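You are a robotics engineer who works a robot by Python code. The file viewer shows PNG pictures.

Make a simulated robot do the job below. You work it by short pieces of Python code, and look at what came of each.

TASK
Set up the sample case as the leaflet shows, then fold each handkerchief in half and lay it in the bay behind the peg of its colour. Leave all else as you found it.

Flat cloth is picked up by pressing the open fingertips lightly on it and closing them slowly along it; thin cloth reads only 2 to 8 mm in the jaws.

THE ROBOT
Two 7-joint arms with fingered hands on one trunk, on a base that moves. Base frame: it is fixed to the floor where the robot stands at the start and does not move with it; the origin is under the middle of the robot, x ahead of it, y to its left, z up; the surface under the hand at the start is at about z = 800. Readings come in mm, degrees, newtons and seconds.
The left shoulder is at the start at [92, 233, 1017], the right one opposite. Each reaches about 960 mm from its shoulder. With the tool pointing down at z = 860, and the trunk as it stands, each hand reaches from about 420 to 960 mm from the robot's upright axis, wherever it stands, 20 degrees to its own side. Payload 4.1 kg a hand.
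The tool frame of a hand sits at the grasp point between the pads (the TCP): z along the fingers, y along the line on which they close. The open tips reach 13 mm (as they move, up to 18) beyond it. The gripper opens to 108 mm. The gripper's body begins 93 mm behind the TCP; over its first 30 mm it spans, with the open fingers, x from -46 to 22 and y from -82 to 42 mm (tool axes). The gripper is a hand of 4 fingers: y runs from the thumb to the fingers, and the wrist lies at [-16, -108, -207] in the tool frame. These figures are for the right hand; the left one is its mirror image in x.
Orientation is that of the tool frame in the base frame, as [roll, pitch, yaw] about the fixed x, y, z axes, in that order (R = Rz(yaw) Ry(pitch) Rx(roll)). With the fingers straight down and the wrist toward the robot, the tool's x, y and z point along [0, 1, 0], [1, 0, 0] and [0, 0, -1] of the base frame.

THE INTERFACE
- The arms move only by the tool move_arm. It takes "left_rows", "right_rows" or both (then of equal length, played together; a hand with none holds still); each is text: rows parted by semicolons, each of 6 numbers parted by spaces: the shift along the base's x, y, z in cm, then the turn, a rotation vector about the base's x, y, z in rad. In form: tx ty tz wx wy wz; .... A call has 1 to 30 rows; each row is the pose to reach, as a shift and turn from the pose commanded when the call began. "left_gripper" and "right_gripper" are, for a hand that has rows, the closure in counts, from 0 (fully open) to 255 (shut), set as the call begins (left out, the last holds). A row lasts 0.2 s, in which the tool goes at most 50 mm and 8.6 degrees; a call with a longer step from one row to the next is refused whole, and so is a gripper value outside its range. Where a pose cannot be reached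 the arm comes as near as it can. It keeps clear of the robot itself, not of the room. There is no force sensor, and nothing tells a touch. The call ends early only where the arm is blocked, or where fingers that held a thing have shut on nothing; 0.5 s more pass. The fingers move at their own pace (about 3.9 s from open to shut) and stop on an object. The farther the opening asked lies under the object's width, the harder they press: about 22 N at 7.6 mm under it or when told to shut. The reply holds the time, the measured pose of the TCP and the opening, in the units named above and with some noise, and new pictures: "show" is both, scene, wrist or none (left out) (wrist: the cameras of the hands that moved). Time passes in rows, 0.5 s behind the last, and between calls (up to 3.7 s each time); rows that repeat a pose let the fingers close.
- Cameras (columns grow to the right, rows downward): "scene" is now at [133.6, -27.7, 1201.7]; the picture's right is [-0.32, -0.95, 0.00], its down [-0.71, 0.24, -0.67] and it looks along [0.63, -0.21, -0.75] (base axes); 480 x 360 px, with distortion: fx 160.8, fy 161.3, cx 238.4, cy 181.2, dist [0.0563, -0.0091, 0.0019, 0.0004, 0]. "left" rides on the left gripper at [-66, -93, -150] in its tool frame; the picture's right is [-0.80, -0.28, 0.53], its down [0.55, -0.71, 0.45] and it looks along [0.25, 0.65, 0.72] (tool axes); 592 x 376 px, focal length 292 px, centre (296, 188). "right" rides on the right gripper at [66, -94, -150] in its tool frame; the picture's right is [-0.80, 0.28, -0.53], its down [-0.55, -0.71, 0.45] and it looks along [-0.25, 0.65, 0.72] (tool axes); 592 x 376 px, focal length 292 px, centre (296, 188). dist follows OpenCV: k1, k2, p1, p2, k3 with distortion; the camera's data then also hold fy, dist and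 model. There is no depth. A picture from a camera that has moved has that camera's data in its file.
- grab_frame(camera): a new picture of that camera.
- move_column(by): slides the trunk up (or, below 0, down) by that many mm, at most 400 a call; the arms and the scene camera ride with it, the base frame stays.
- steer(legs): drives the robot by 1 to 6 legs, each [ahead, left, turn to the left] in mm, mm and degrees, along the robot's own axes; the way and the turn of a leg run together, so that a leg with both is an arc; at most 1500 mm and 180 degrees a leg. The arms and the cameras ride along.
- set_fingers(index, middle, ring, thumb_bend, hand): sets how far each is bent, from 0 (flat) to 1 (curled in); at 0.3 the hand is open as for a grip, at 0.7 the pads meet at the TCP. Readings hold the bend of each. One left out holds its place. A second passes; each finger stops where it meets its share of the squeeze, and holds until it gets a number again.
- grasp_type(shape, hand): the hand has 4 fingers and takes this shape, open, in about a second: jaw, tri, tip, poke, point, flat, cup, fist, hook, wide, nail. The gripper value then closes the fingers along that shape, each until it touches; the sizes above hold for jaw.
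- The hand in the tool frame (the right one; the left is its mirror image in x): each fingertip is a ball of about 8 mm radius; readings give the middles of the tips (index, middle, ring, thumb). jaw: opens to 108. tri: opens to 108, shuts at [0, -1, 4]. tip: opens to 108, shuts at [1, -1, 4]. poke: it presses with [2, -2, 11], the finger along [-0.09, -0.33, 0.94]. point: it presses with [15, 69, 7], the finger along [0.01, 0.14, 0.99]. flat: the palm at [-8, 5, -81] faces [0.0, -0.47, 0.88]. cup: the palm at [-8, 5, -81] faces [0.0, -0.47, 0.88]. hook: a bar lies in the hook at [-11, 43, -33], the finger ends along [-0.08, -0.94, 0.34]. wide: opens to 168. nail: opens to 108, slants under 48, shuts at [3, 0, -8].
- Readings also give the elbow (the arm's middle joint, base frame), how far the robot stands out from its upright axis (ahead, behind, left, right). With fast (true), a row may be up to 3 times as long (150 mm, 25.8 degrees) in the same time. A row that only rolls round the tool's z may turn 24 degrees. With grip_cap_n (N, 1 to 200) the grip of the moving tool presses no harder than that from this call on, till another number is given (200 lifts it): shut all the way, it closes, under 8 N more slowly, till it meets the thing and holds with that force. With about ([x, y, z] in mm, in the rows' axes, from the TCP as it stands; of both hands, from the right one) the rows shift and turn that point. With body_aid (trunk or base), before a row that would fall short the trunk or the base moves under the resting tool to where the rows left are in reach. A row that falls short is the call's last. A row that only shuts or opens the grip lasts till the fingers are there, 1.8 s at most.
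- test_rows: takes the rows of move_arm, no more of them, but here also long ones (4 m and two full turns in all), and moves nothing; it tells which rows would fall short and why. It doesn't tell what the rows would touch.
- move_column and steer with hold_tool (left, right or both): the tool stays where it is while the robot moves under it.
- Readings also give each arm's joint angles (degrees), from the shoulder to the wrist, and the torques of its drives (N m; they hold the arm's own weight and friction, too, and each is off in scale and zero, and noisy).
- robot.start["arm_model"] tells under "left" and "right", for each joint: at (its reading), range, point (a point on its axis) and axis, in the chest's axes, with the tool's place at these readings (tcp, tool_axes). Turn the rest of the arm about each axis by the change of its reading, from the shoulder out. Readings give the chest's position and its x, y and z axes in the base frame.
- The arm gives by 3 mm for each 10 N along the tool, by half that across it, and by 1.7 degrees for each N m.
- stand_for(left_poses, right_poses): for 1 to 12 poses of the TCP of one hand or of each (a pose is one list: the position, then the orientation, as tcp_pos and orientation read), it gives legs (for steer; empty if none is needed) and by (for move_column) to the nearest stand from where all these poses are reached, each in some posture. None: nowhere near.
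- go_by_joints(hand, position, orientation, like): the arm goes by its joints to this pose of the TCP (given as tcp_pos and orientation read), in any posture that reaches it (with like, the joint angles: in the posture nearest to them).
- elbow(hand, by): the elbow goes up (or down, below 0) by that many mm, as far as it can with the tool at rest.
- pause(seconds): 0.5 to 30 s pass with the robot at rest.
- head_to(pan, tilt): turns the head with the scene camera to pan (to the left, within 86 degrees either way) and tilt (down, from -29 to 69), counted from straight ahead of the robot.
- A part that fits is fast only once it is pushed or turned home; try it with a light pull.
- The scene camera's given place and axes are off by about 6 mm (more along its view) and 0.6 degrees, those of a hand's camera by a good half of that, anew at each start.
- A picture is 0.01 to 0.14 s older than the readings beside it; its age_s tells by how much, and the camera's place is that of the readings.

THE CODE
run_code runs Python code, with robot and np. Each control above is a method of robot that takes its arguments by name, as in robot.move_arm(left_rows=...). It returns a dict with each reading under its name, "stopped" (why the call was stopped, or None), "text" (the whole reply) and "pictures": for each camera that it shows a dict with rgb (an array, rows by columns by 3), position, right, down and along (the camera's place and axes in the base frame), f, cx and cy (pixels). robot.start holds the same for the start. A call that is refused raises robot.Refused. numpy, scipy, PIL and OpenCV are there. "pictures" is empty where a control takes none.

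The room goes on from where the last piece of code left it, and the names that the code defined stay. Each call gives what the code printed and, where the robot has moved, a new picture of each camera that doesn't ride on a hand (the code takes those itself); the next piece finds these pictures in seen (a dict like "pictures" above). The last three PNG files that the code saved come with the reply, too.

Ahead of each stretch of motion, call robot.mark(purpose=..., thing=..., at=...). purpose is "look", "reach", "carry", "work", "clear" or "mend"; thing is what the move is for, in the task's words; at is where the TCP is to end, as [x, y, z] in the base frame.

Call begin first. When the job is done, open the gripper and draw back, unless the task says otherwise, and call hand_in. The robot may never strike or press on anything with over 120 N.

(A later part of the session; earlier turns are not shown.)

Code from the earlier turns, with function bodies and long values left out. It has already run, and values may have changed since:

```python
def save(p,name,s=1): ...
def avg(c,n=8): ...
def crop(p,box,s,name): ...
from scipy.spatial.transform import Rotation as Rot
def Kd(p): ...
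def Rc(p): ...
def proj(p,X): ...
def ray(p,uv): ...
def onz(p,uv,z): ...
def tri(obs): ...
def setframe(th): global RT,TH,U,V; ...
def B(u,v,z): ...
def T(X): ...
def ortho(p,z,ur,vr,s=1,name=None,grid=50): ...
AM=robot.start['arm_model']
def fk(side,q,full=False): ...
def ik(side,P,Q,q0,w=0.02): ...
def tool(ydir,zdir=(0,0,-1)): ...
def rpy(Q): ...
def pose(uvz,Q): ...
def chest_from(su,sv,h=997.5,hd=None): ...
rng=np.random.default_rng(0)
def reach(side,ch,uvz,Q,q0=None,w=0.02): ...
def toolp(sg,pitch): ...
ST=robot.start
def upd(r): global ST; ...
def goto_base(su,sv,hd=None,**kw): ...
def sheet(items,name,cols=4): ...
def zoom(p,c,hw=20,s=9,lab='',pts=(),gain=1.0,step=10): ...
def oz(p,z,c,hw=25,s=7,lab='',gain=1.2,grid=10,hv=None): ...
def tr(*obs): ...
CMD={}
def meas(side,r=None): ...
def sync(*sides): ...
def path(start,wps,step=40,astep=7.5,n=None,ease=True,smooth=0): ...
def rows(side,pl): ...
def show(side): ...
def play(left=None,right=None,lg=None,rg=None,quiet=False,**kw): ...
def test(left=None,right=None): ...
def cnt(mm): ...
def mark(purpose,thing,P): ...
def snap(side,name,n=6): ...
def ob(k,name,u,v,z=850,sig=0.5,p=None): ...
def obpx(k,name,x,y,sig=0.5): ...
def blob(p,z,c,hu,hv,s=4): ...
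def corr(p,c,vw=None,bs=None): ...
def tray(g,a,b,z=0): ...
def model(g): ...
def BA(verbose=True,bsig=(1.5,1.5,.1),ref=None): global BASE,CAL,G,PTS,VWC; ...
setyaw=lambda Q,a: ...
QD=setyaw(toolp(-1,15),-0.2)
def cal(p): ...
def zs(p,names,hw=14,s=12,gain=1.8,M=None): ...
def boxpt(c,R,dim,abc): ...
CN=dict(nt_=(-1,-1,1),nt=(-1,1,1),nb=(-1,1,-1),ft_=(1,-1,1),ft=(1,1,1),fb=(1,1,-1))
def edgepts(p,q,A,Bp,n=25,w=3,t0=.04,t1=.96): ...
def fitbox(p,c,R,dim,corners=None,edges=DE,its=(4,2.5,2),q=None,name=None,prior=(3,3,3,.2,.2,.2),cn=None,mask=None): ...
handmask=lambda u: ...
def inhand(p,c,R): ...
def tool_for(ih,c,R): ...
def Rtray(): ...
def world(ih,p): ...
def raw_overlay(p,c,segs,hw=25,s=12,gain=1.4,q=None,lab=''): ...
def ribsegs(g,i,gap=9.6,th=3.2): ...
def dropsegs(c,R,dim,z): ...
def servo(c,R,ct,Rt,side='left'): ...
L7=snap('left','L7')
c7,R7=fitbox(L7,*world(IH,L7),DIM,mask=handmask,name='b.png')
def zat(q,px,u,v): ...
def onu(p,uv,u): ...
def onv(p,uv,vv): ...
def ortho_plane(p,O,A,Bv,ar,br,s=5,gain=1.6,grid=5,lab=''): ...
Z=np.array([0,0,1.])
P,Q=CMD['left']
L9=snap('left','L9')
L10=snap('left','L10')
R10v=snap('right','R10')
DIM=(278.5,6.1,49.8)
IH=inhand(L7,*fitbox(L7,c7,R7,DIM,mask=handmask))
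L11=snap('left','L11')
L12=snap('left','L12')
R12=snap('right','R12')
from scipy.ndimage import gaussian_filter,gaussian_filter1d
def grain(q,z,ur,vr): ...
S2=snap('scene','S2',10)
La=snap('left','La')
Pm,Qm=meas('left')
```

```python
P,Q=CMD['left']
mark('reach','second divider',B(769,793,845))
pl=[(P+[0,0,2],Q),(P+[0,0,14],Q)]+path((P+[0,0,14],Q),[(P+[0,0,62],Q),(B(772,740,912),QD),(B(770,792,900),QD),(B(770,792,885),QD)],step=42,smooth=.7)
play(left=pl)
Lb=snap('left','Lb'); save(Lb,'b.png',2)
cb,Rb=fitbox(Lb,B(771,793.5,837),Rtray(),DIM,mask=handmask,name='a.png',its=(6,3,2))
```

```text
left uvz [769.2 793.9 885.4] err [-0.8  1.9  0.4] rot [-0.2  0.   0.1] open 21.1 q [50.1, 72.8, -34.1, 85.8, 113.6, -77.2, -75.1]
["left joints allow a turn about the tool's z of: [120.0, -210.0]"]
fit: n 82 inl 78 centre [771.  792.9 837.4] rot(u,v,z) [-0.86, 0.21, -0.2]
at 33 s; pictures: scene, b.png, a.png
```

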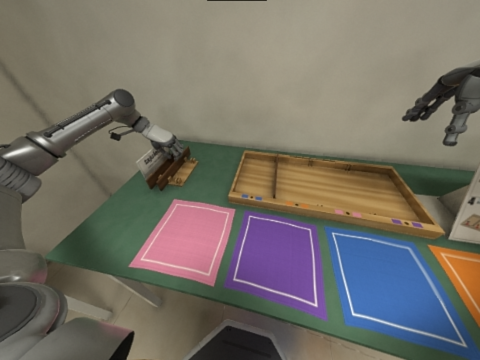

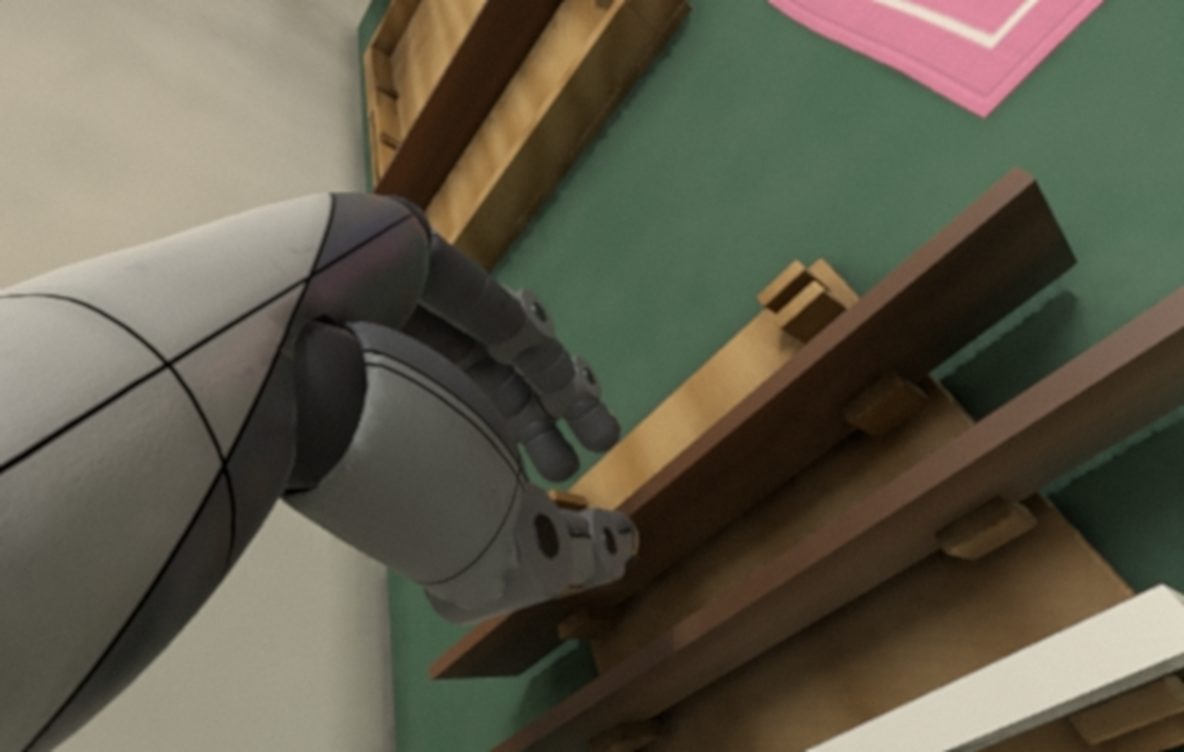

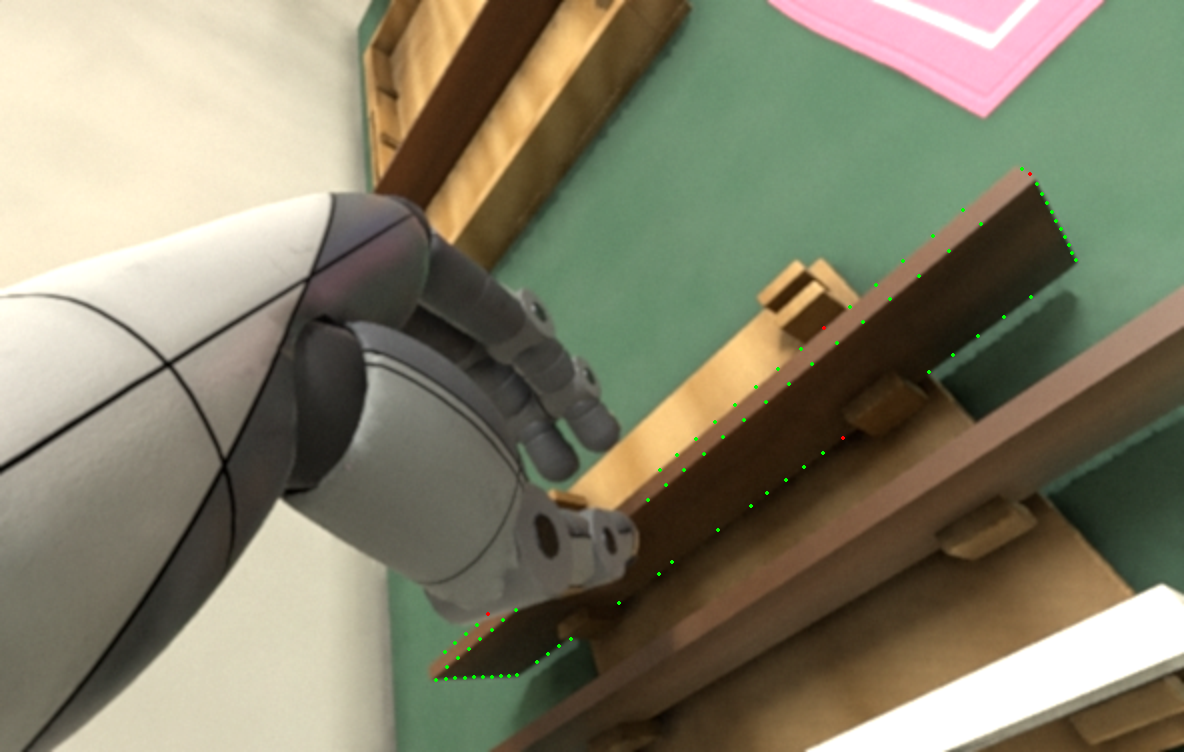

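```python
def chest(): return np.array(ST['chest position'])+np.array(ST['chest axes']).T@[4,0,-3],np.array(ST['chest axes']).T
for pit in(15,20):
    Qx=setyaw(toolp(-1,pit),-5)
    for z in(915,845):
        q,e=reach('left',chest(),(796,20,z),Qx,np.array(ST['left_joint angles'])); print(pit,z,q,round(e,1))
    test(left=[(B(790,700,920),Qx),(B(796,20,915),Qx),(B(796,20,840),Qx)])
qb=cal(Lb)
print(onv(qb,(582,292.5),880.2),onv(qb,(404,375),880.2))
print(tr((qb,(582,292.5)),(cal(S2),(136.9,162.2))))
```

```text
15 915 [101.9 -16.2 -54.   21.1  90.8 -58.4 -48.1] 4.5
15 845 [ 95.9 -17.9 -58.2  21.1  90.6 -53.2 -49.8] 5.9
left hand would fall short: row 2, 3 (row 2: the arm would meet the robot's body; short by 20.0 mm and 0.0 degrees; no clear posture reaches the last pose from here; it does with the base 100.0 mm ahead and 0.0 to the left; it does with the tool turned by [-13.0, -27.0, 0.0] degrees about the base axes; with body_aid the robot looks for a place from which the rows are in reach)
left fingertips at the last pose, as now bent (base frame): [[736.0, -277.0, 835.0], [752.0, -285.0, 839.0], [767.0, -292.0, 848.0], [759.0, -250.0, 838.0]]
20 915 [ 96.5 -10.2 -59.3  38.7  82.8 -54.8 -37.1] 0.0
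20 845 [ 90.8 -12.9 -61.7  36.4  80.3 -50.3 -39.4] 0.0
left hand would fall short: row 2, 3 (row 2: the arm would meet the robot's body; short by 3.0 mm and 0.0 degrees; no clear posture reaches the last pose from here; it does with the base 100.0 mm ahead and 0.0 to the left; it does with the tool turned by [-13.0, -27.0, 0.0] degrees about the base axes; with body_aid the robot looks for a place from which the rows are in reach)
left fingertips at the last pose, as now bent (base frame): [[737.0, -278.0, 834.0], [752.0, -285.0, 840.0], [766.0, -292.0, 850.0], [759.0, -250.0, 838.0]]
[671.1 880.2 909.2] [723.3 880.2 912.1]
(array([671.5, 880.2, 913.6]), np.float64(4.0))
at 33 s; pictures: scene
```

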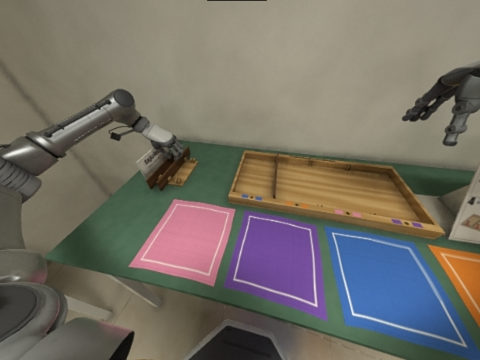

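```python
play(left=path(CMD['left'],[(B(769.5,791.3,845),QD)],step=18))
Lc=snap('left','Lc')
play(left=[CMD['left']],lg=255)
print(ST['left_fingertips'])
if ST['left_opening']>5: play(left=[CMD['left']])
mark('carry','second divider',B(796,180,845))
P,Q=CMD['left']
play(left=path(CMD['left'],[(P+[0,0,55],Q)],step=20))
Ld=snap('left','Ld')
cd,Rd=fitbox(Ld,*world(IH,Ld),DIM,mask=handmask,name='a.png',its=(8,4,2,2))
```

```text
left uvz [769. 793. 845.] err [-0.5  1.7  0. ] rot [-0.2  0.   0.1] open 21.1 q [46.9, 71.1, -34.4, 85.7, 111.8, -74.5, -77.1]
["left joints allow a turn about the tool's z of: [120.0, -210.0]"]
left uvz [768.7 792.8 845. ] err [-0.8  1.5  0. ] rot [-0.2  0.   0.1] open 2.5 q [46.8, 71.1, -34.4, 85.7, 111.9, -74.5, -77.2]
["left joints allow a turn about the tool's z of: [120.0, -210.0]"]
[[-7.6, 6.9, 3.6], [10.1, 6.5, 4.0], [27.2, 6.9, 0.0], [-1.2, -10.2, 2.0]]
left uvz [769.3 792.8 900.1] err [-0.2  1.5  0.1] rot [-0.2  0.1  0.1] open 0.6 q [51.9, 73.5, -34.5, 85.7, 114.6, -78.2, -74.5]
["left joints allow a turn about the tool's z of: [120.0, -210.0]"]
fit: n 68 inl 68 centre [772.8 793.6 890.9] rot(u,v,z) [1.1, 0.32, 1.04]
at 38 s; pictures: scene, a.png
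```

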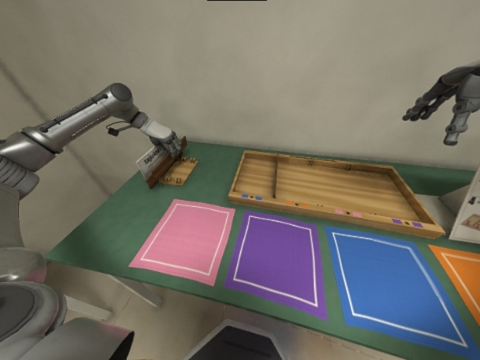

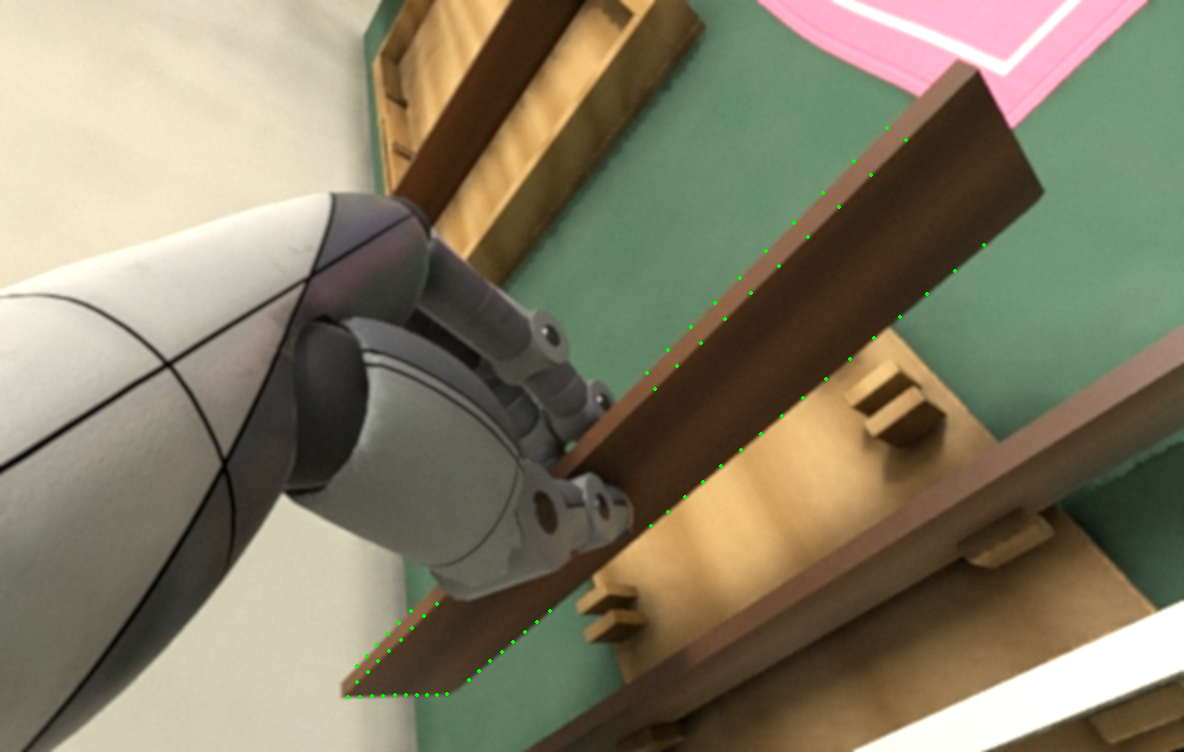

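```python
cd,Rd=fitbox(Ld,cd,Rd,DIM,corners=dict(nt_=(479,29),nt=(490,34.5),nb=(522,95),ft=(170,348.5),fb=(225,347)),mask=handmask)
IH=inhand(Ld,cd,Rd)
tgt=tool_for(IH,tray(G,0,0,DIM[2]/2+5),Rtray()); tgt=(tgt[0]+B(0.8,-0.8,0),tgt[1])
P,Q=CMD['left']
pl=path(CMD['left'],[(P+B(4,-50,25),Q),(tgt[0]+B(0,130,45),tgt[1]),(tgt[0]+B(0,10,25),tgt[1]),tgt],step=40,smooth=.8)
print(len(pl)); test(left=pl)
play(left=pl)
Le=snap('left','Le'); qe=cal(Le)
ce,Re=fitbox(Le,*world(IH,Le),DIM,name='b.png',mask=handmask,its=(6,3,2))
def check(p,c,R,i):
    q=cal(p); sg=ribsegs(G,i,10.2,3)+dropsegs(c,R,DIM,G['zr']); b=(2-i)*G['pit']+G['tv']
    sheet([raw_overlay(p,PTS[f'f{i}'],sg,hw=20,s=10),raw_overlay(p,PTS[f'b{i}'],sg,hw=20,s=10),oz(q,G['zr'],(662,b),20,10,gain=1.5),oz(q,G['zr'],(935,b),20,10,gain=1.8)],'a.png',4)
    print('slot',T(PTS[f'f{i}']),T(PTS[f'b{i}']),'ends',T(boxpt(c,R,DIM,(-1,0,-1))),T(boxpt(c,R,DIM,(1,0,-1))))
check(Le,ce,Re,2)
```

```text
fit: n 80 inl 80 centre [770.5 794.4 892. ] rot(u,v,z) [0.73, 0.32, 1.05]
18
every row is in reach
left fingertips at the last pose, as now bent (base frame): [[798.0, -120.0, 874.0], [816.0, -128.0, 880.0], [832.0, -135.0, 888.0], [813.0, -109.0, 878.0]]
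left uvz [798.4 179.7 881.1] err [-0.5  1.7  0.9] rot [-0.1 -0.1 -0.2] open 1.2 q [79.3, 15.8, -59.7, 78.8, 75.4, -59.7, -22.1]
["left joints allow a turn about the tool's z of: [50.0, -130.0]"]
fit: n 21 inl 8 centre [796.5 178.2 870.4] rot(u,v,z) [0.43, -1.62, 2.04]
slot [667.7 180.6 842.2] [939.  179.6 842.2] ends [658.1 173.5 841.5] [936.3 183.4 849.4]
at 43 s; pictures: scene, b.png, a.png
```

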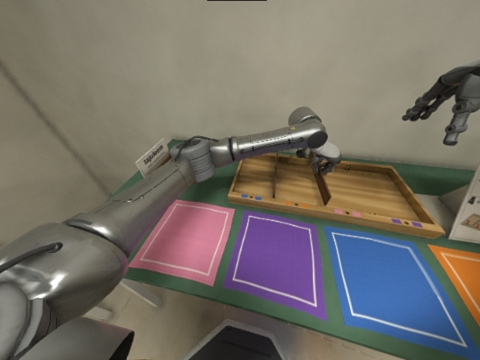

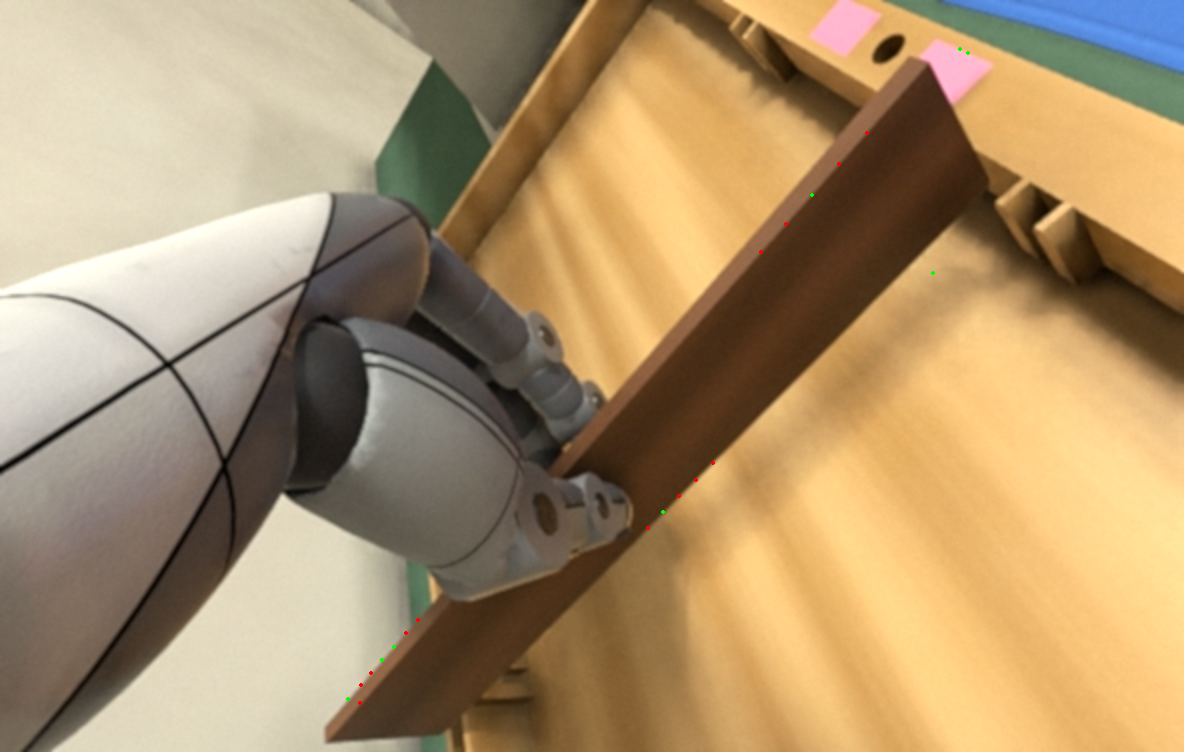

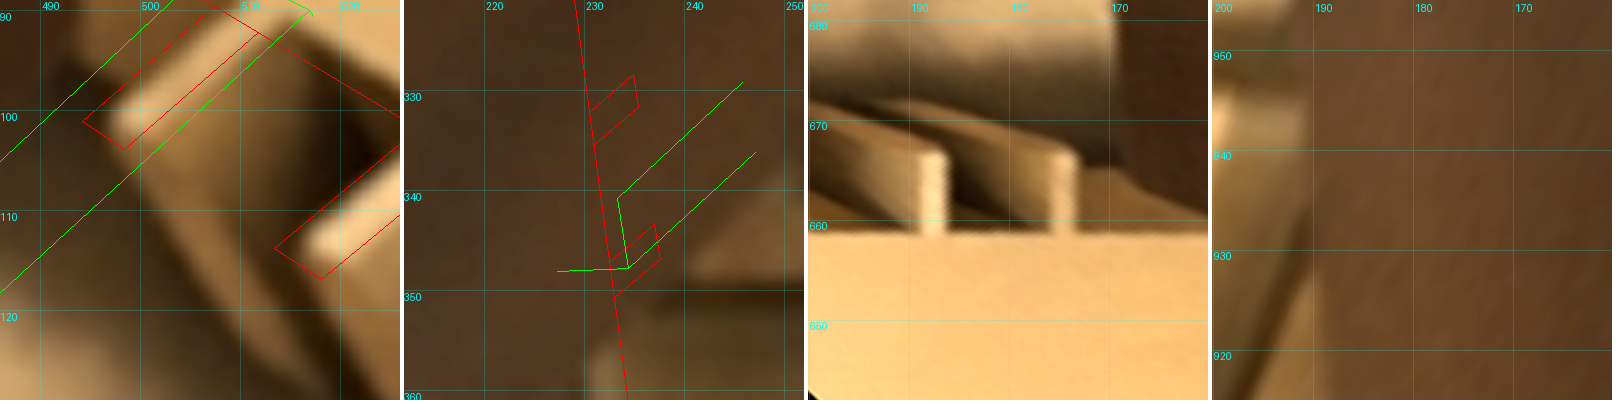

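```python
Le=snap('left','Le'); qe=cal(Le)
ce,Re=fitbox(Le,*world(IH,Le),DIM,name='b.png',mask=handmask,corners=dict(nt_=(454,28),nt=(464,31.5),nb=(494,92),ft_=(163,364),ft=(163,371),fb=(218,367)))
print(ST['left_fingertips'])
check(Le,ce,Re,2)
```

```text
fit: n 84 inl 83 centre [800.9 180.8 873.2] rot(u,v,z) [-0.71, -2.63, 6.45]
[[-8.7, 7.7, 4.0], [10.3, 6.5, 4.1], [27.5, 3.9, -2.0], [-1.4, -10.0, 2.1]]
slot [667.7 180.6 842.2] [939.  179.6 842.2] ends [663.9 165.  842. ] [940.3 196.3 854.8]
at 43 s; pictures: b.png, a.png
```

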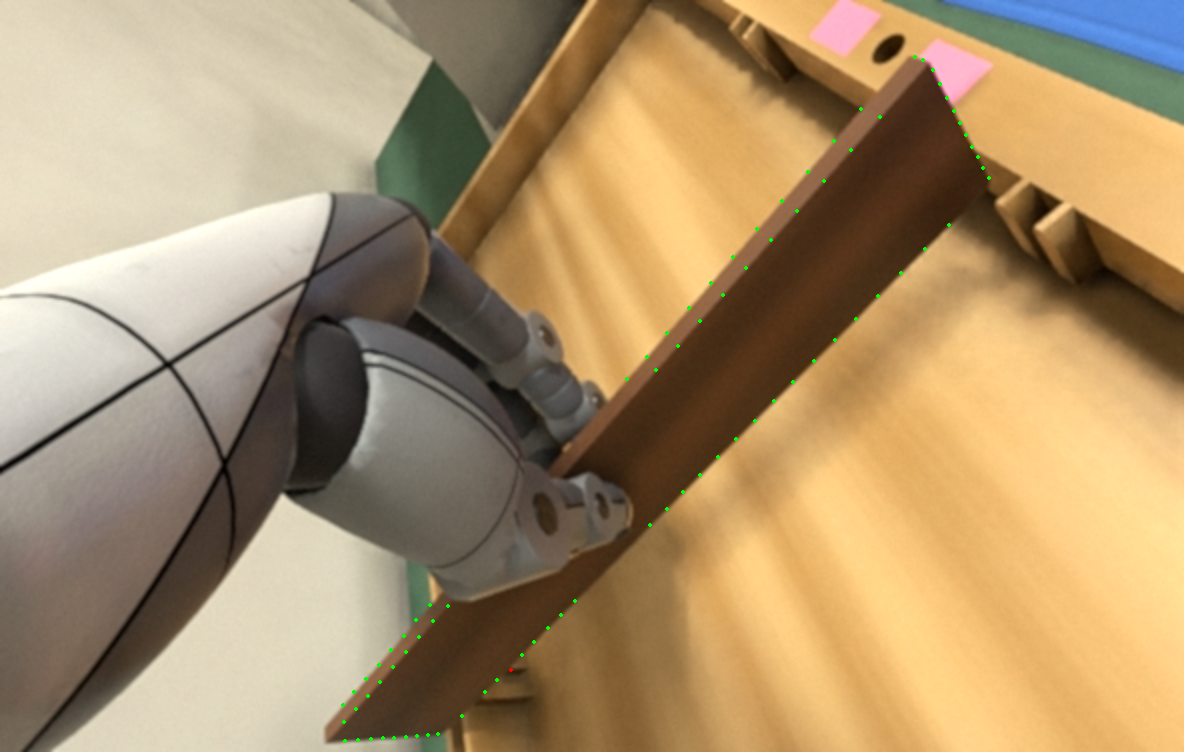

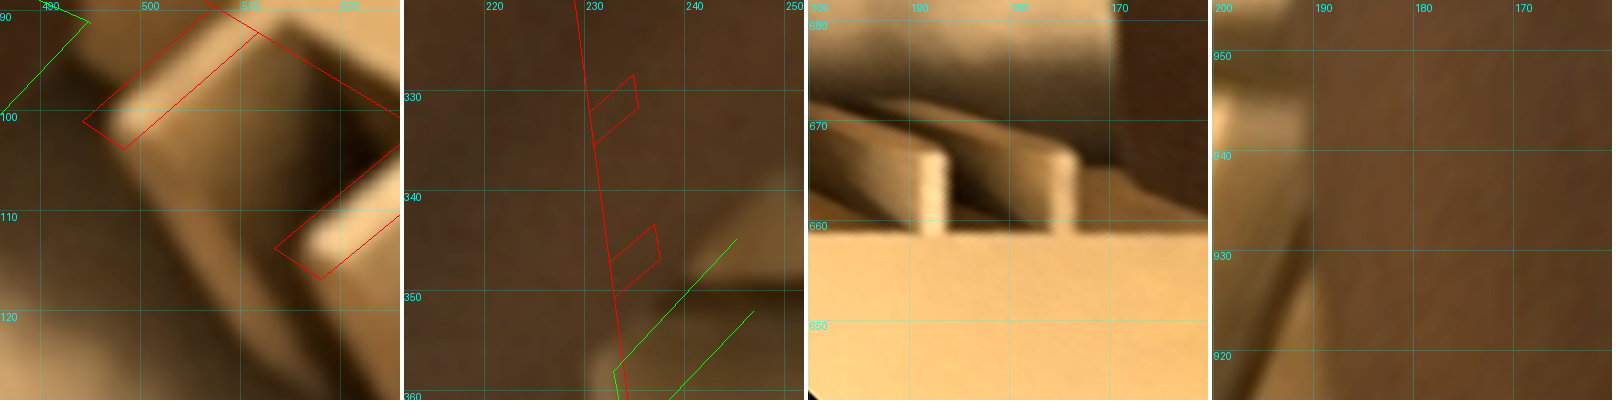

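```python
IH=inhand(Le,ce,Re)
ct=tray(G,0,0,DIM[2]/2+5)+B(-0.7,0.4,0)
t1=servo(ce,Re,ct+[0,0,1.5],setyaw(Rtray(),6)); t2=servo(ce,Re,ct+[0,0,1],setyaw(Rtray(),2.5)); t3=servo(ce,Re,ct,Rtray())
play(left=[t1,t2,t3])
Lf=snap('left','Lf')
cf,Rf=fitbox(Lf,*world(IH,Lf),DIM,name='b.png',mask=handmask,its=(6,3,2))
check(Lf,cf,Rf,2)
```

```text
left uvz [795.1 179.2 879.7] err [-1.7  1.4  0.6] rot [0.1 0.1 0. ] open 1.6 q [80.5, 14.2, -57.4, 73.3, 83.9, -63.2, -33.0]
["left joints allow a turn about the tool's z of: [30.0, -140.0]"]
fit: n 84 inl 83 centre [797.2 179.8 871.7] rot(u,v,z) [0.31, 0.27, -0.04]
slot [667.7 180.6 842.2] [939.  179.6 842.2] ends [657.9 180.  847.5] [936.4 179.8 846.1]
at 44 s; pictures: scene, b.png, a.png
```

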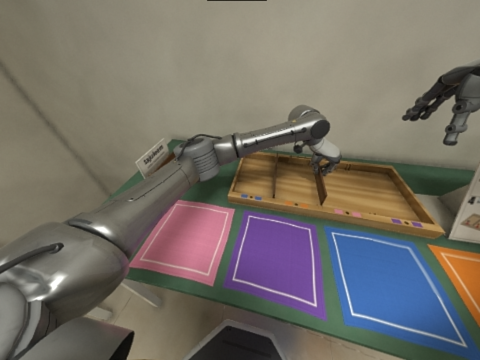

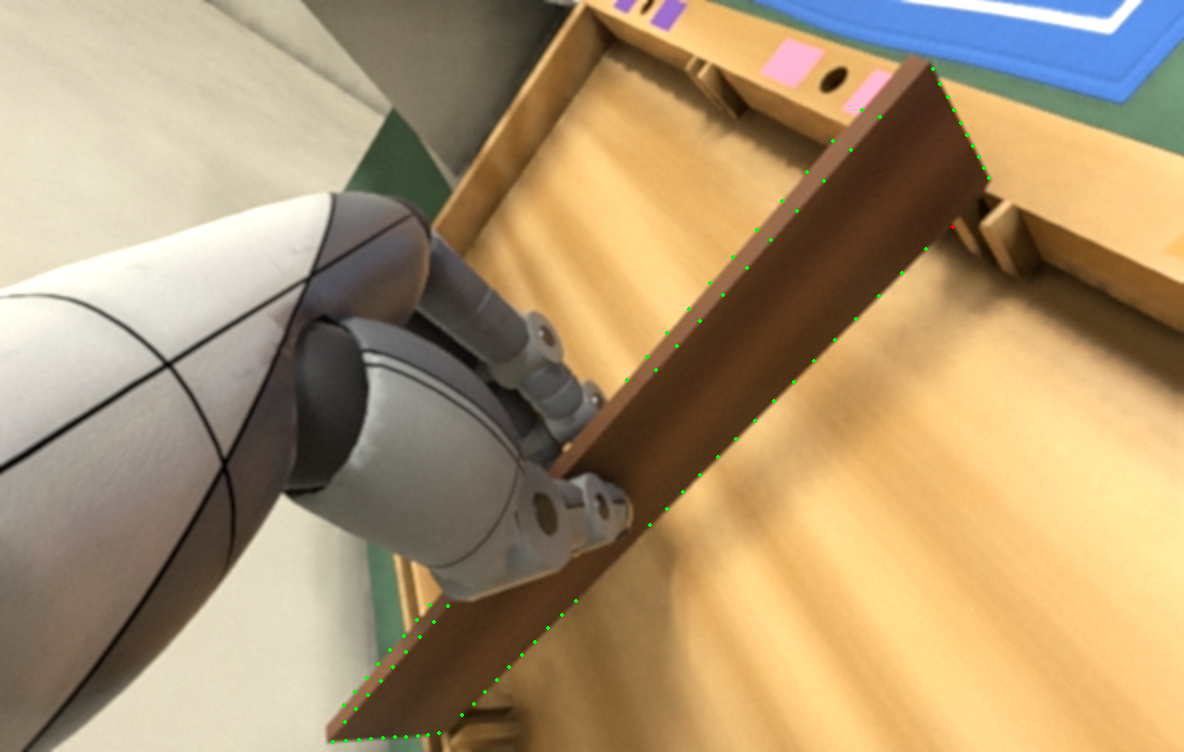

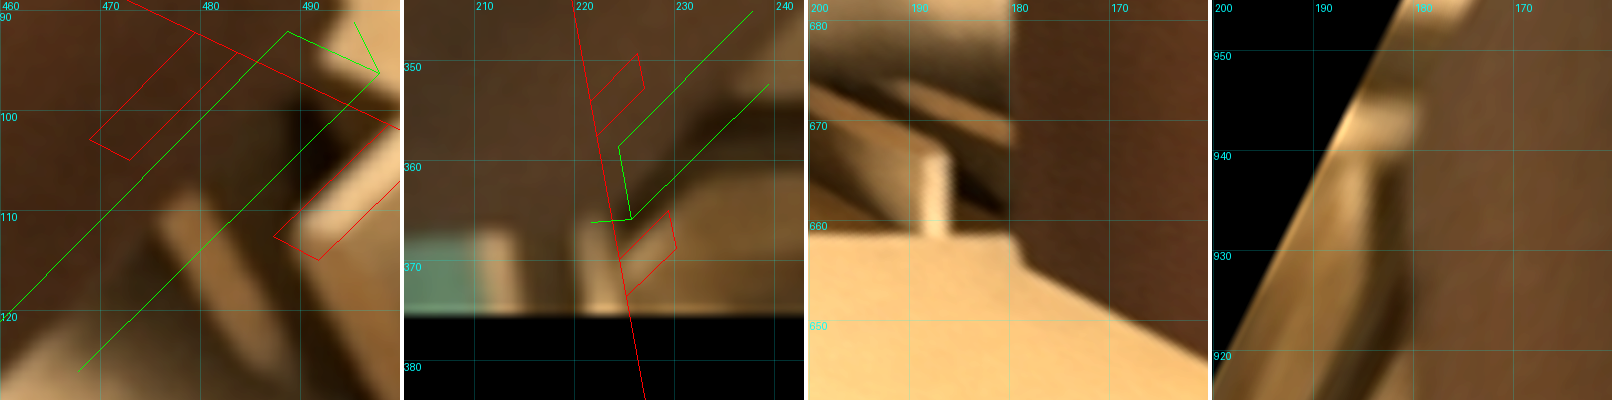

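```python
IH=inhand(Lf,cf,Rf)
P,Q=servo(cf,Rf,cf+B(1.4,0.3,0),Rtray())
mark('work','second divider',P+[0,0,-37])
play(left=[(P+[0,0,-z],Q) for z in(1.5,5,10,15)])
Lg=snap('left','Lg'); print('expected',T(world(IH,Lg)[0]))
cg,Rg=fitbox(Lg,*world(IH,Lg),DIM,name='b.png',mask=handmask,its=(6,3,2))
ok=abs(T(cg)[2]-T(world(IH,Lg)[0])[2])<1.5 and abs(Rot.from_matrix(RT.T@Rg).as_euler('xyz',degrees=True)[1])<0.9 and meas('left')[0][2]-CMD['left'][0][2]<1.5
print(ok)
if ok:
    play(left=[(P+[0,0,-z],Q) for z in(22,30,35,39)])
    Lh=snap('left','Lh'); print('expected',T(world(IH,Lh)[0]))
    ch_,Rh=fitbox(Lh,*world(IH,Lh),DIM,name='b.png',mask=handmask,its=(6,3,2))
```

```text
left uvz [797.6 179.7 865. ] err [-0.6  1.5  0.9] rot [-0.1  0.4  0.3] open 1.2 q [79.2, 13.8, -57.7, 72.6, 83.3, -62.1, -34.1]
["left joints allow a turn about the tool's z of: [40.0, -140.0]"]
expected [799.7 180.2 857. ]
fit: n 79 inl 73 centre [799.9 180.4 856.9] rot(u,v,z) [-0.39, 0.26, -0.24]
True
left uvz [797.5 179.4 844.4] err [-0.7  1.2  4.3] rot [-0.1  0.2  0.3] open 1.9 q [77.5, 13.1, -58.4, 72.1, 82.1, -60.8, -34.9]
["left joints allow a turn about the tool's z of: [30.0, -140.0]"]
expected [799.7 179.9 836.4]
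fit: n 70 inl 61 centre [799.5 180.3 836.6] rot(u,v,z) [0.49, -0.09, -0.08]
at 46 s; pictures: scene, b.png
```

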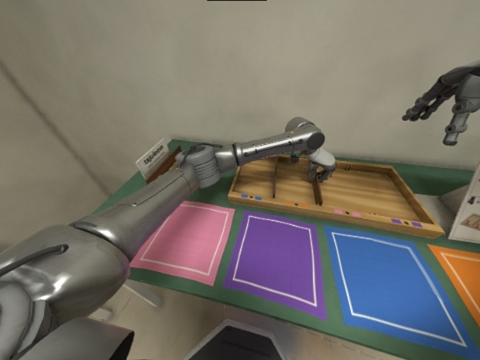

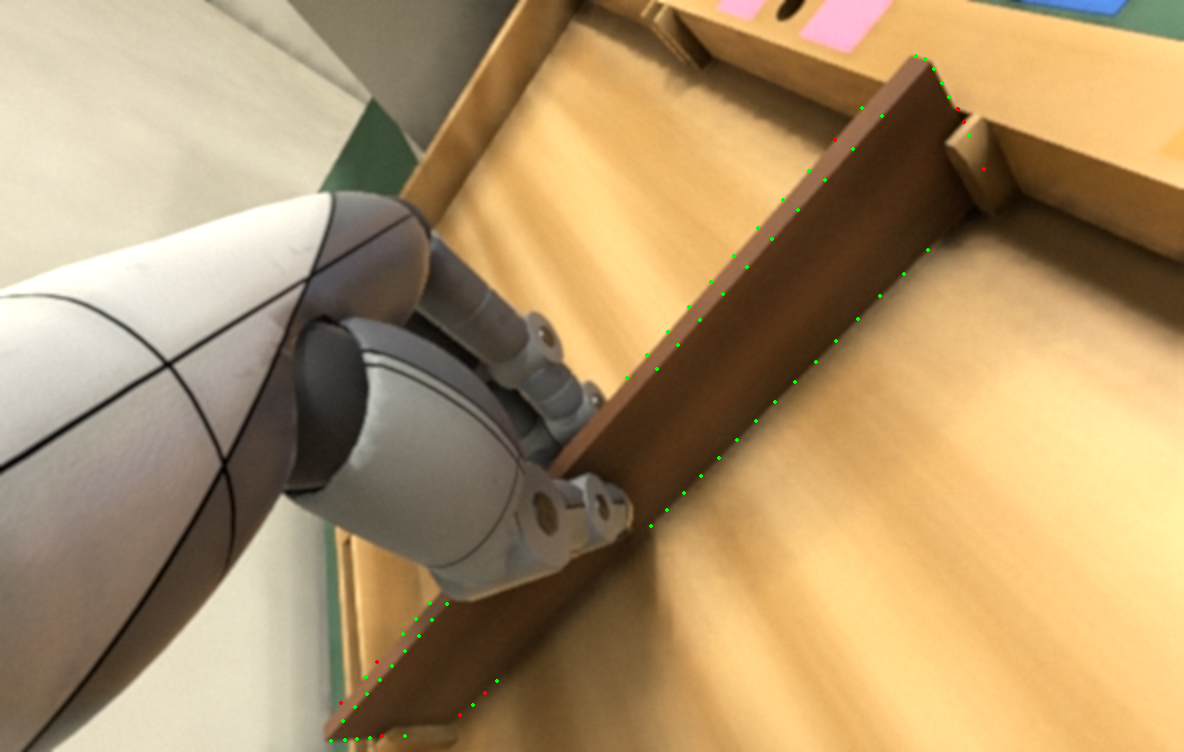

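```python
q0=VWC['S0']
print('leaflet TL',tr((q0,(309.3,55.8)),(VWC['R1'],(445,289))))
for uv in[(297.3,152),(413.5,150)]: print(T(onz(q0,uv,803)))
for uv in [(385.7,160),(398,172.5),(411,183.5)]: print('peg',T(onz(q0,uv,850)))
qr=np.array(ST['right_joint angles'])
for sv in(570,620):
  for pit in(0,15):
    print(sv,pit,*reach('right',chest_from(112,sv,1077),(771,883,895),toolp(1,pit),qr))
for sv in(200,250):
  for pit in(0,15):
    print(sv,pit,*reach('right',chest_from(112,sv,1077),(950,180,900),setyaw(toolp(1,pit),-90),qr))
  print('L',*reach('left',chest_from(112,sv,1077),(797,19,845),setyaw(QD,-6),np.array(ST['left_joint angles'])))
print('L d3',*reach('left',chest_from(112,620,1077),(769,838,845),QD,np.array(ST['left_joint angles'])))
```

```text
leaflet TL (array([ 787.4, -176.6, 1066.4]), np.float64(1.9))
[ 643.1 -187.8  803. ]
[ 665.7 -614.7  803. ]
peg [ 550.  -427.8  850. ]
peg [ 495.2 -432.   850. ]
peg [ 453.4 -440.6  850. ]
570 0 [ 103.5   11.1  -92.5   67.7  -90.    30.5 -171. ] 140.17493008342777
570 15 [ 112.5    8.4 -105.6   67.1  -90.1   19.8 -171. ] 97.44349371581526
620 0 [ 103.5   16.9  -94.3   74.1  -90.    29.4 -171. ] 135.1688832515857
620 15 [ 113.4   13.9 -108.5   73.7  -90.1   17.2 -171. ] 90.42312779794912
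200 0 [  82.5   22.   -49.2   45.4 -131.8   71.7 -143.5] 0.01671026760195527
200 15 [  87.8   15.9  -54.2   37.9 -138.8   76.9 -147.2] 0.024630952275954222
L [ 76.1  15.  -60.   77.3  77.1 -59.8 -29.5] 0.002312342928102541
250 0 [  79.7   27.8  -48.4   50.5 -130.2   72.1 -145.4] 0.013576867431657855
250 15 [  84.7   22.8  -54.3   45.8 -137.6   78.  -147.6] 0.017805323757468423
L [ 79.4   7.9 -60.8  68.4  77.4 -58.4 -30.5] 0.0011126211151670797
L d3 [ 53.6  61.5 -44.8 106.   95.5 -63.  -47. ] 0.007281819336037061
at 46 s; pictures: none, as the robot has not moved
```

```python
def allik(side,ch,uvz,Q,n=25):
    rg=np.array(AM[side]['range']); out=[]
    for i in range(n):
        q,e=reach(side,ch,uvz,Q,rng.uniform(rg[:,0],rg[:,1]),w=0.001)
        if e<1: out.append(q)
    return out
def follow(side,ch,pl,q):
    c,Rz=ch
    for P,Q in pl: q,e=ik(side,Rz.T@(P-c),Rz.T@Q,q,0.05)
    return q,e
chB=chest_from(112,620,1077)
for pit in (0,15):
    s=allik('right',chB,(771,883,895),toolp(1,pit)); print(pit,len(s)); print(np.array(s).round(0))
print(robot.stand_for(right_poses=[pose((771,883,895),toolp(1,15))])['text'])
```

```text
0 11
[[ 116.   -1. -146.   46.   34.   48.   98.]
 [  81.  -16.   15.   30. -153.   85.  121.]
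 [ 119.   -8. -134.   33. -163.  -53.  -62.]
 [  81.   -8.  -33.   52.   66.  -80.  -29.]
 [ 103.    3. -112.   34.  -16.   53.  118.]
 [  82.   -5.  -38.   53.   72.  -77.  -28.]
 [  81.   -8.  -33.   52.   66.  -80.  -29.]
 [  79.  -15.  -17.   49.   50.  -87.  -35.]
 [ 112.    1. -137.   43.   19.   48.  104.]
 [  79.  -21.   -2.   46.   36.  -90.  -41.]
 [  98.    2.  -94.   29.  -38.   58.  123.]]
15 11
[[  69.  -22.   11.   55. -163.   87.  118.]
 [  76.   -1.  -46.   71.   59.  -72.  -21.]
 [  88.    8.  -68.   73.   77.  -55.  -13.]
 [  93.   11.  -76.   73.   85.  -48.  -11.]
 [ 128.   -4. -133.   55. -163.  -29.  -70.]
 [ 115.    9. -107.   70.  126.  -25.  -24.]
 [  73.   -9.  -17.   50. -136.   78.  130.]
 [ 128.   -4. -133.   55. -163.  -29.  -70.]
 [ 107.   11.  -96.   73.  106.  -32.  -14.]
 [  84.    3.  -52.   47. -101.   61.  138.]
 [ 112.    8. -122.   57.  -11.   28.  114.]]
legs: [[75.0, 300.0, 0.0]]
by: -100.0
at 46 s; pictures: scene
```

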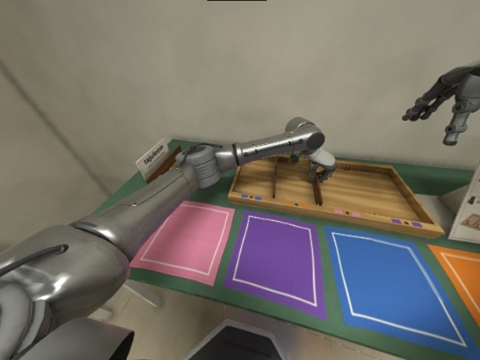

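```python
P,Q=CMD['left']
mark('clear','second divider',B(600,825,1000))
play(left=[(P+[0,0,3],Q)]*2,lg=cnt(19))
P,Q=CMD['left']
pl=[(P+[0,0,3],Q),(P+[0,0,16],Q)]+path((P+[0,0,16],Q),[(P+[0,0,70],Q),(B(700,520,985),QD),(B(610,820,1000),QD)],step=46,smooth=.8)
print(len(pl)); test(left=pl)
qa=np.array(ST['right_joint angles']); qb_,e=reach('right',chB,(765,878,995),toolp(1,15),np.array([88,12,-62,75,75,-62,-13.]));print(qb_,e)
for t in np.linspace(0,1,9):
    p_,R_=fk('right',qa+(qb_-qa)*t); print(T(chB[0]+chB[1]@p_))
```

```text
left uvz [797.3 179.6 843.6] err [-0.8  1.4  0.5] rot [0.  0.3 0.3] open 8.4 q [77.5, 13.2, -58.4, 72.2, 82.2, -60.9, -34.8]
["left joints allow a turn about the tool's z of: [30.0, -140.0]"]
20
every row is in reach
left fingertips at the last pose, as now bent (base frame): [[851.0, 538.0, 995.0], [868.0, 533.0, 999.0], [884.0, 528.0, 1009.0], [869.0, 563.0, 998.0]]
[ 93.1   9.7 -58.3  73.1  79.8 -64.9 -13.4] 0.0014703840112404564
[ 693.6  300.1 1125.2]
[ 681.9  471.1 1175.3]
[ 655.7  580.9 1286.9]
[ 677.3  621.7 1405.4]
[ 764.6  636.7 1463.7]
[ 873.8  675.4 1423. ]
[ 932.1  750.1 1294.5]
[ 892.8  831.2 1130.9]
[765. 878. 995.]
at 47 s; pictures: scene
```

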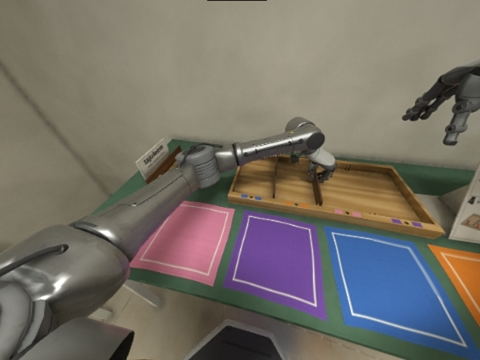

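```python
play(left=pl)
mark('reach','sign of the sample case',B(771,883,895))
goto_base(112,620); sync()
QS=setyaw(toolp(1,15),-0.2)
ps=pose((765,878,995),QS)
try:
    r=upd(robot.go_by_joints(hand='right',position=ps[:3],orientation=ps[3:],like=[93,10,-58,73,80,-65,-13]))
    CMD['right']=(B(765,878,995),QS); show('right'); print(r['time_s'])
except robot.Refused as e: print(e)
Ra=snap('right','Ra'); save(Ra,'a.png',2)
```

```text
left uvz [ 608.7  821.7 1000.3] err [-1.3  1.7  0.3] rot [-0.1  0.1 -0.2] open 17.7 q [32.1, 104.0, -18.3, 107.1, 138.6, -72.6, -76.4]
["left joints allow a turn about the tool's z of: [130.0, -80.0]"]
base [106.5 629.9] -21.4
right uvz [766.4 878.3 994.2] err [ 1.4  0.3 -0.8] rot [-0.2  0.  -0.1] open 107.9 q [92.1, 10.7, -56.5, 74.4, 78.6, -66.7, -13.7]
59.0
at 59 s; pictures: scene, a.png
```

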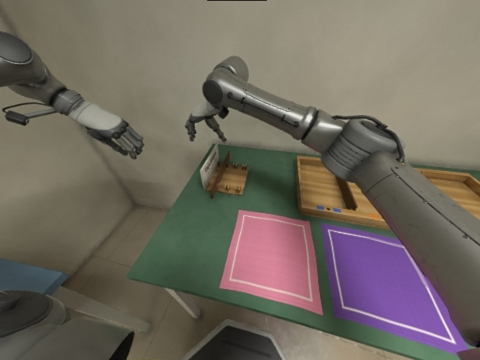

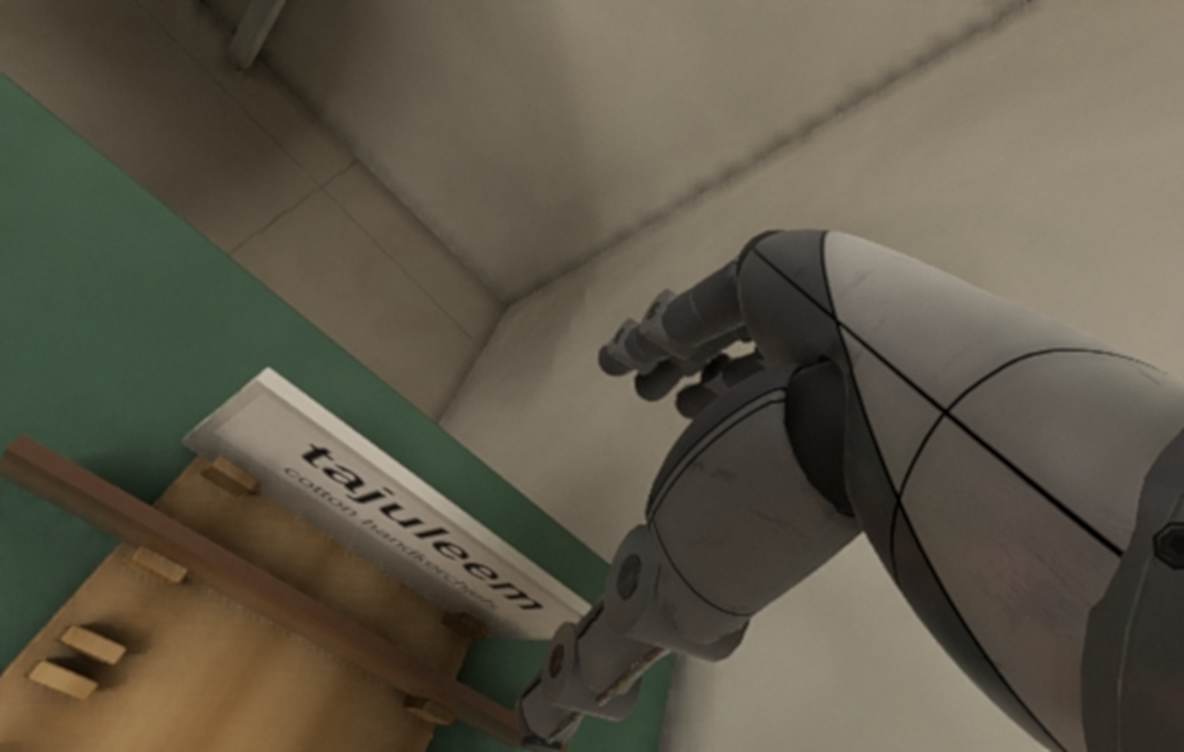

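```python
play(right=path(CMD['right'],[(B(768,882,935),QS)],n=13),rg=cnt(22))
Rb_=snap('right','Rb'); save(Rb_,'b.png',2)
SD=(200,6,100)
CS={k:(a,-b,c) for k,(a,b,c) in CN.items()}
def bs(p,c,R,dim,cn,names,**k): return zs(p,names,M={n:boxpt(c,R,dim,cn[n]) for n in cn},**k)
sheet(bs(Ra,B(771,883.3,862),Rtray(),SD,CS,['nt','nb','ft','fb'],gain=1.5)+bs(Rb_,B(771,883.3,862),Rtray(),SD,CS,['nt','nb','ft','fb'],gain=1.5),'a.png',4)
```

```text
right uvz [767.5 882.2 934.8] err [-0.5  0.2 -0.2] rot [-0.2 -0.2 -0.1] open 21.7 q [87.0, 9.3, -59.4, 75.3, 74.2, -63.1, -13.6]
["right joints allow a turn about the tool's z of: [110.0, -40.0]"]
nt [123.8 189.2]
nb [ 86.6 220.3]
ft [303.4 319. ]
fb [242.7 319.2]
nt [153.9 162.3]
nb [101.3 206.3]
ft [352.2 322.9]
fb [273.5 322.2]
at 63 s; pictures: scene, b.png, a.png
```

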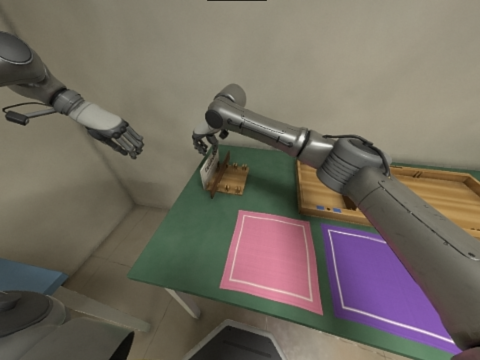

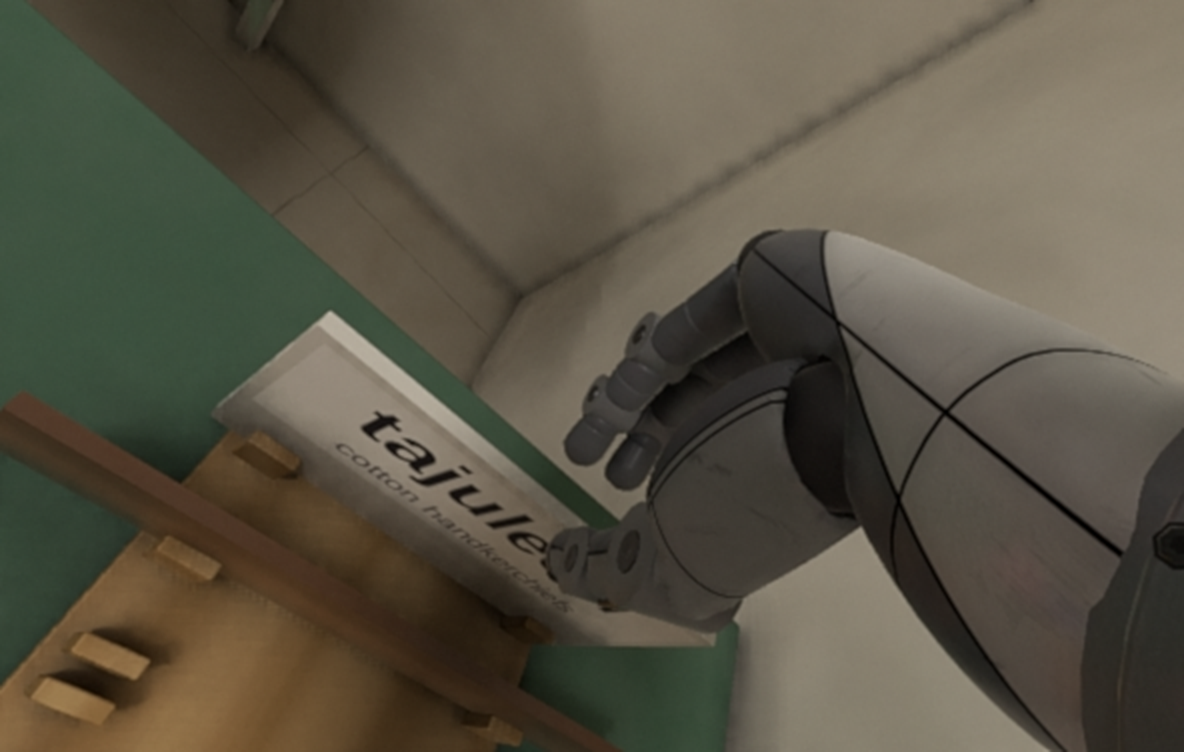

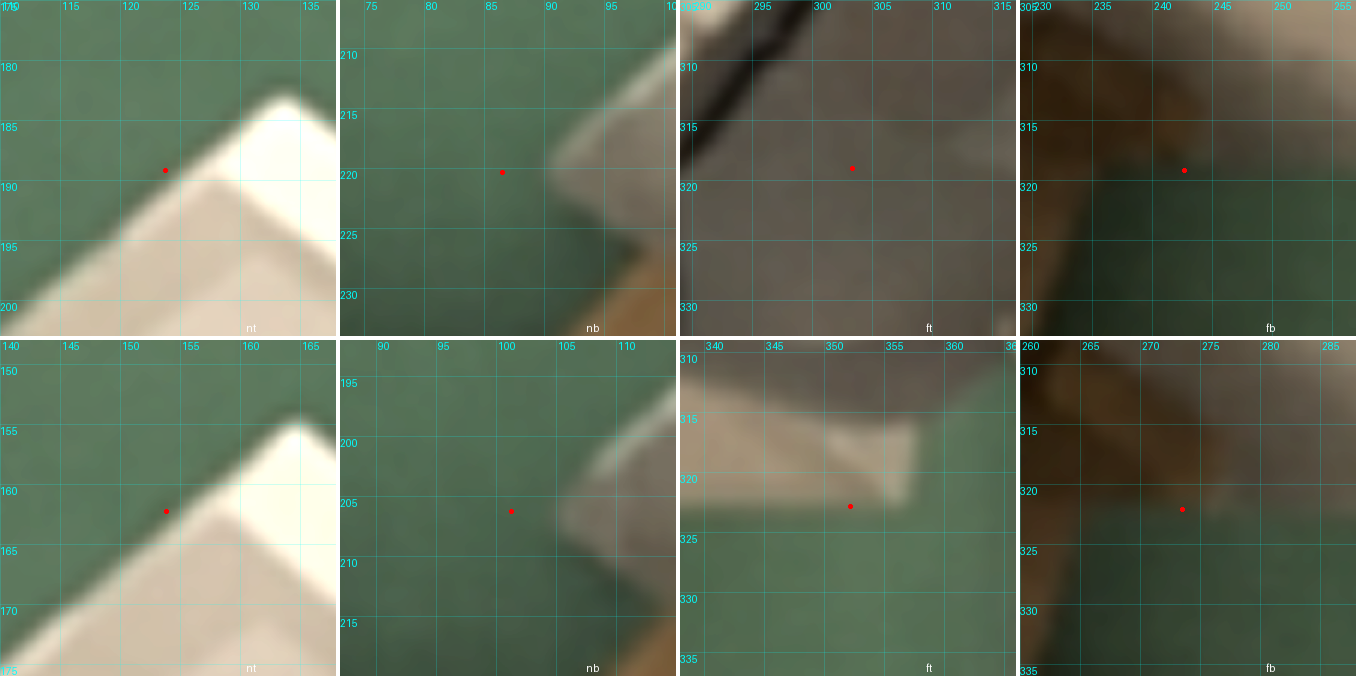

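```python
rmask=lambda u: handmask((592-u[0],u[1])) or (270<u[0]<372 and 250<u[1]<314)
SE=[('nt_','ft_',30),('nt','ft',30),('nb','fb',30),('nt','nb',14),('ft','fb',14),('nt_','nt',2)]
cs,Rs=fitbox(Rb_,B(771,883.3,862),Rtray(),SD,corners=dict(nt=(158.3,162),nt_=(165,154.3),nb=(105.5,207.3),ft=(357,323),fb=(277,322.3)),edges=SE,cn=CS,mask=rmask,name='a.png',its=(2.5,2))
cs2,Rs2=fitbox(Ra,cs,Rs,SD,edges=SE,cn=CS,mask=lambda u:u[0]>255 and u[1]>295,its=(3,2))
print(tr((cal(Ra),(133.8,182.7)),(cal(Rb_),(165,154.3))))
qb=cal(Rb_)
print('d3',T(onz(qb,(11.5,196),861.7)),T(onz(cal(Ra),(9.5,216.5),861.7)))
sheet([oz(qb,861.7,(770,840),160,2.5,hv=50,gain=2),oz(cal(Ra),861.7,(770,840),160,2.5,hv=50,gain=2),oz(VWC['L2'],861.7,(770,840),160,2.5,hv=50,gain=2),oz(cal(Lb),861.7,(770,840),160,2.5,hv=50,gain=2)],'b.png',4)
```

```text
fit: n 84 inl 81 centre [771.5 883.  866.2] rot(u,v,z) [-0.16, 0.04, 0.01]
fit: n 89 inl 79 centre [771.3 879.2 877.3] rot(u,v,z) [0.85, -0.03, -0.04]
(array([672.6, 888. , 914. ]), np.float64(0.3))
d3 [634.1 841.5 861.7] [633.6 841.8 861.7]
at 63 s; pictures: a.png, b.png
```

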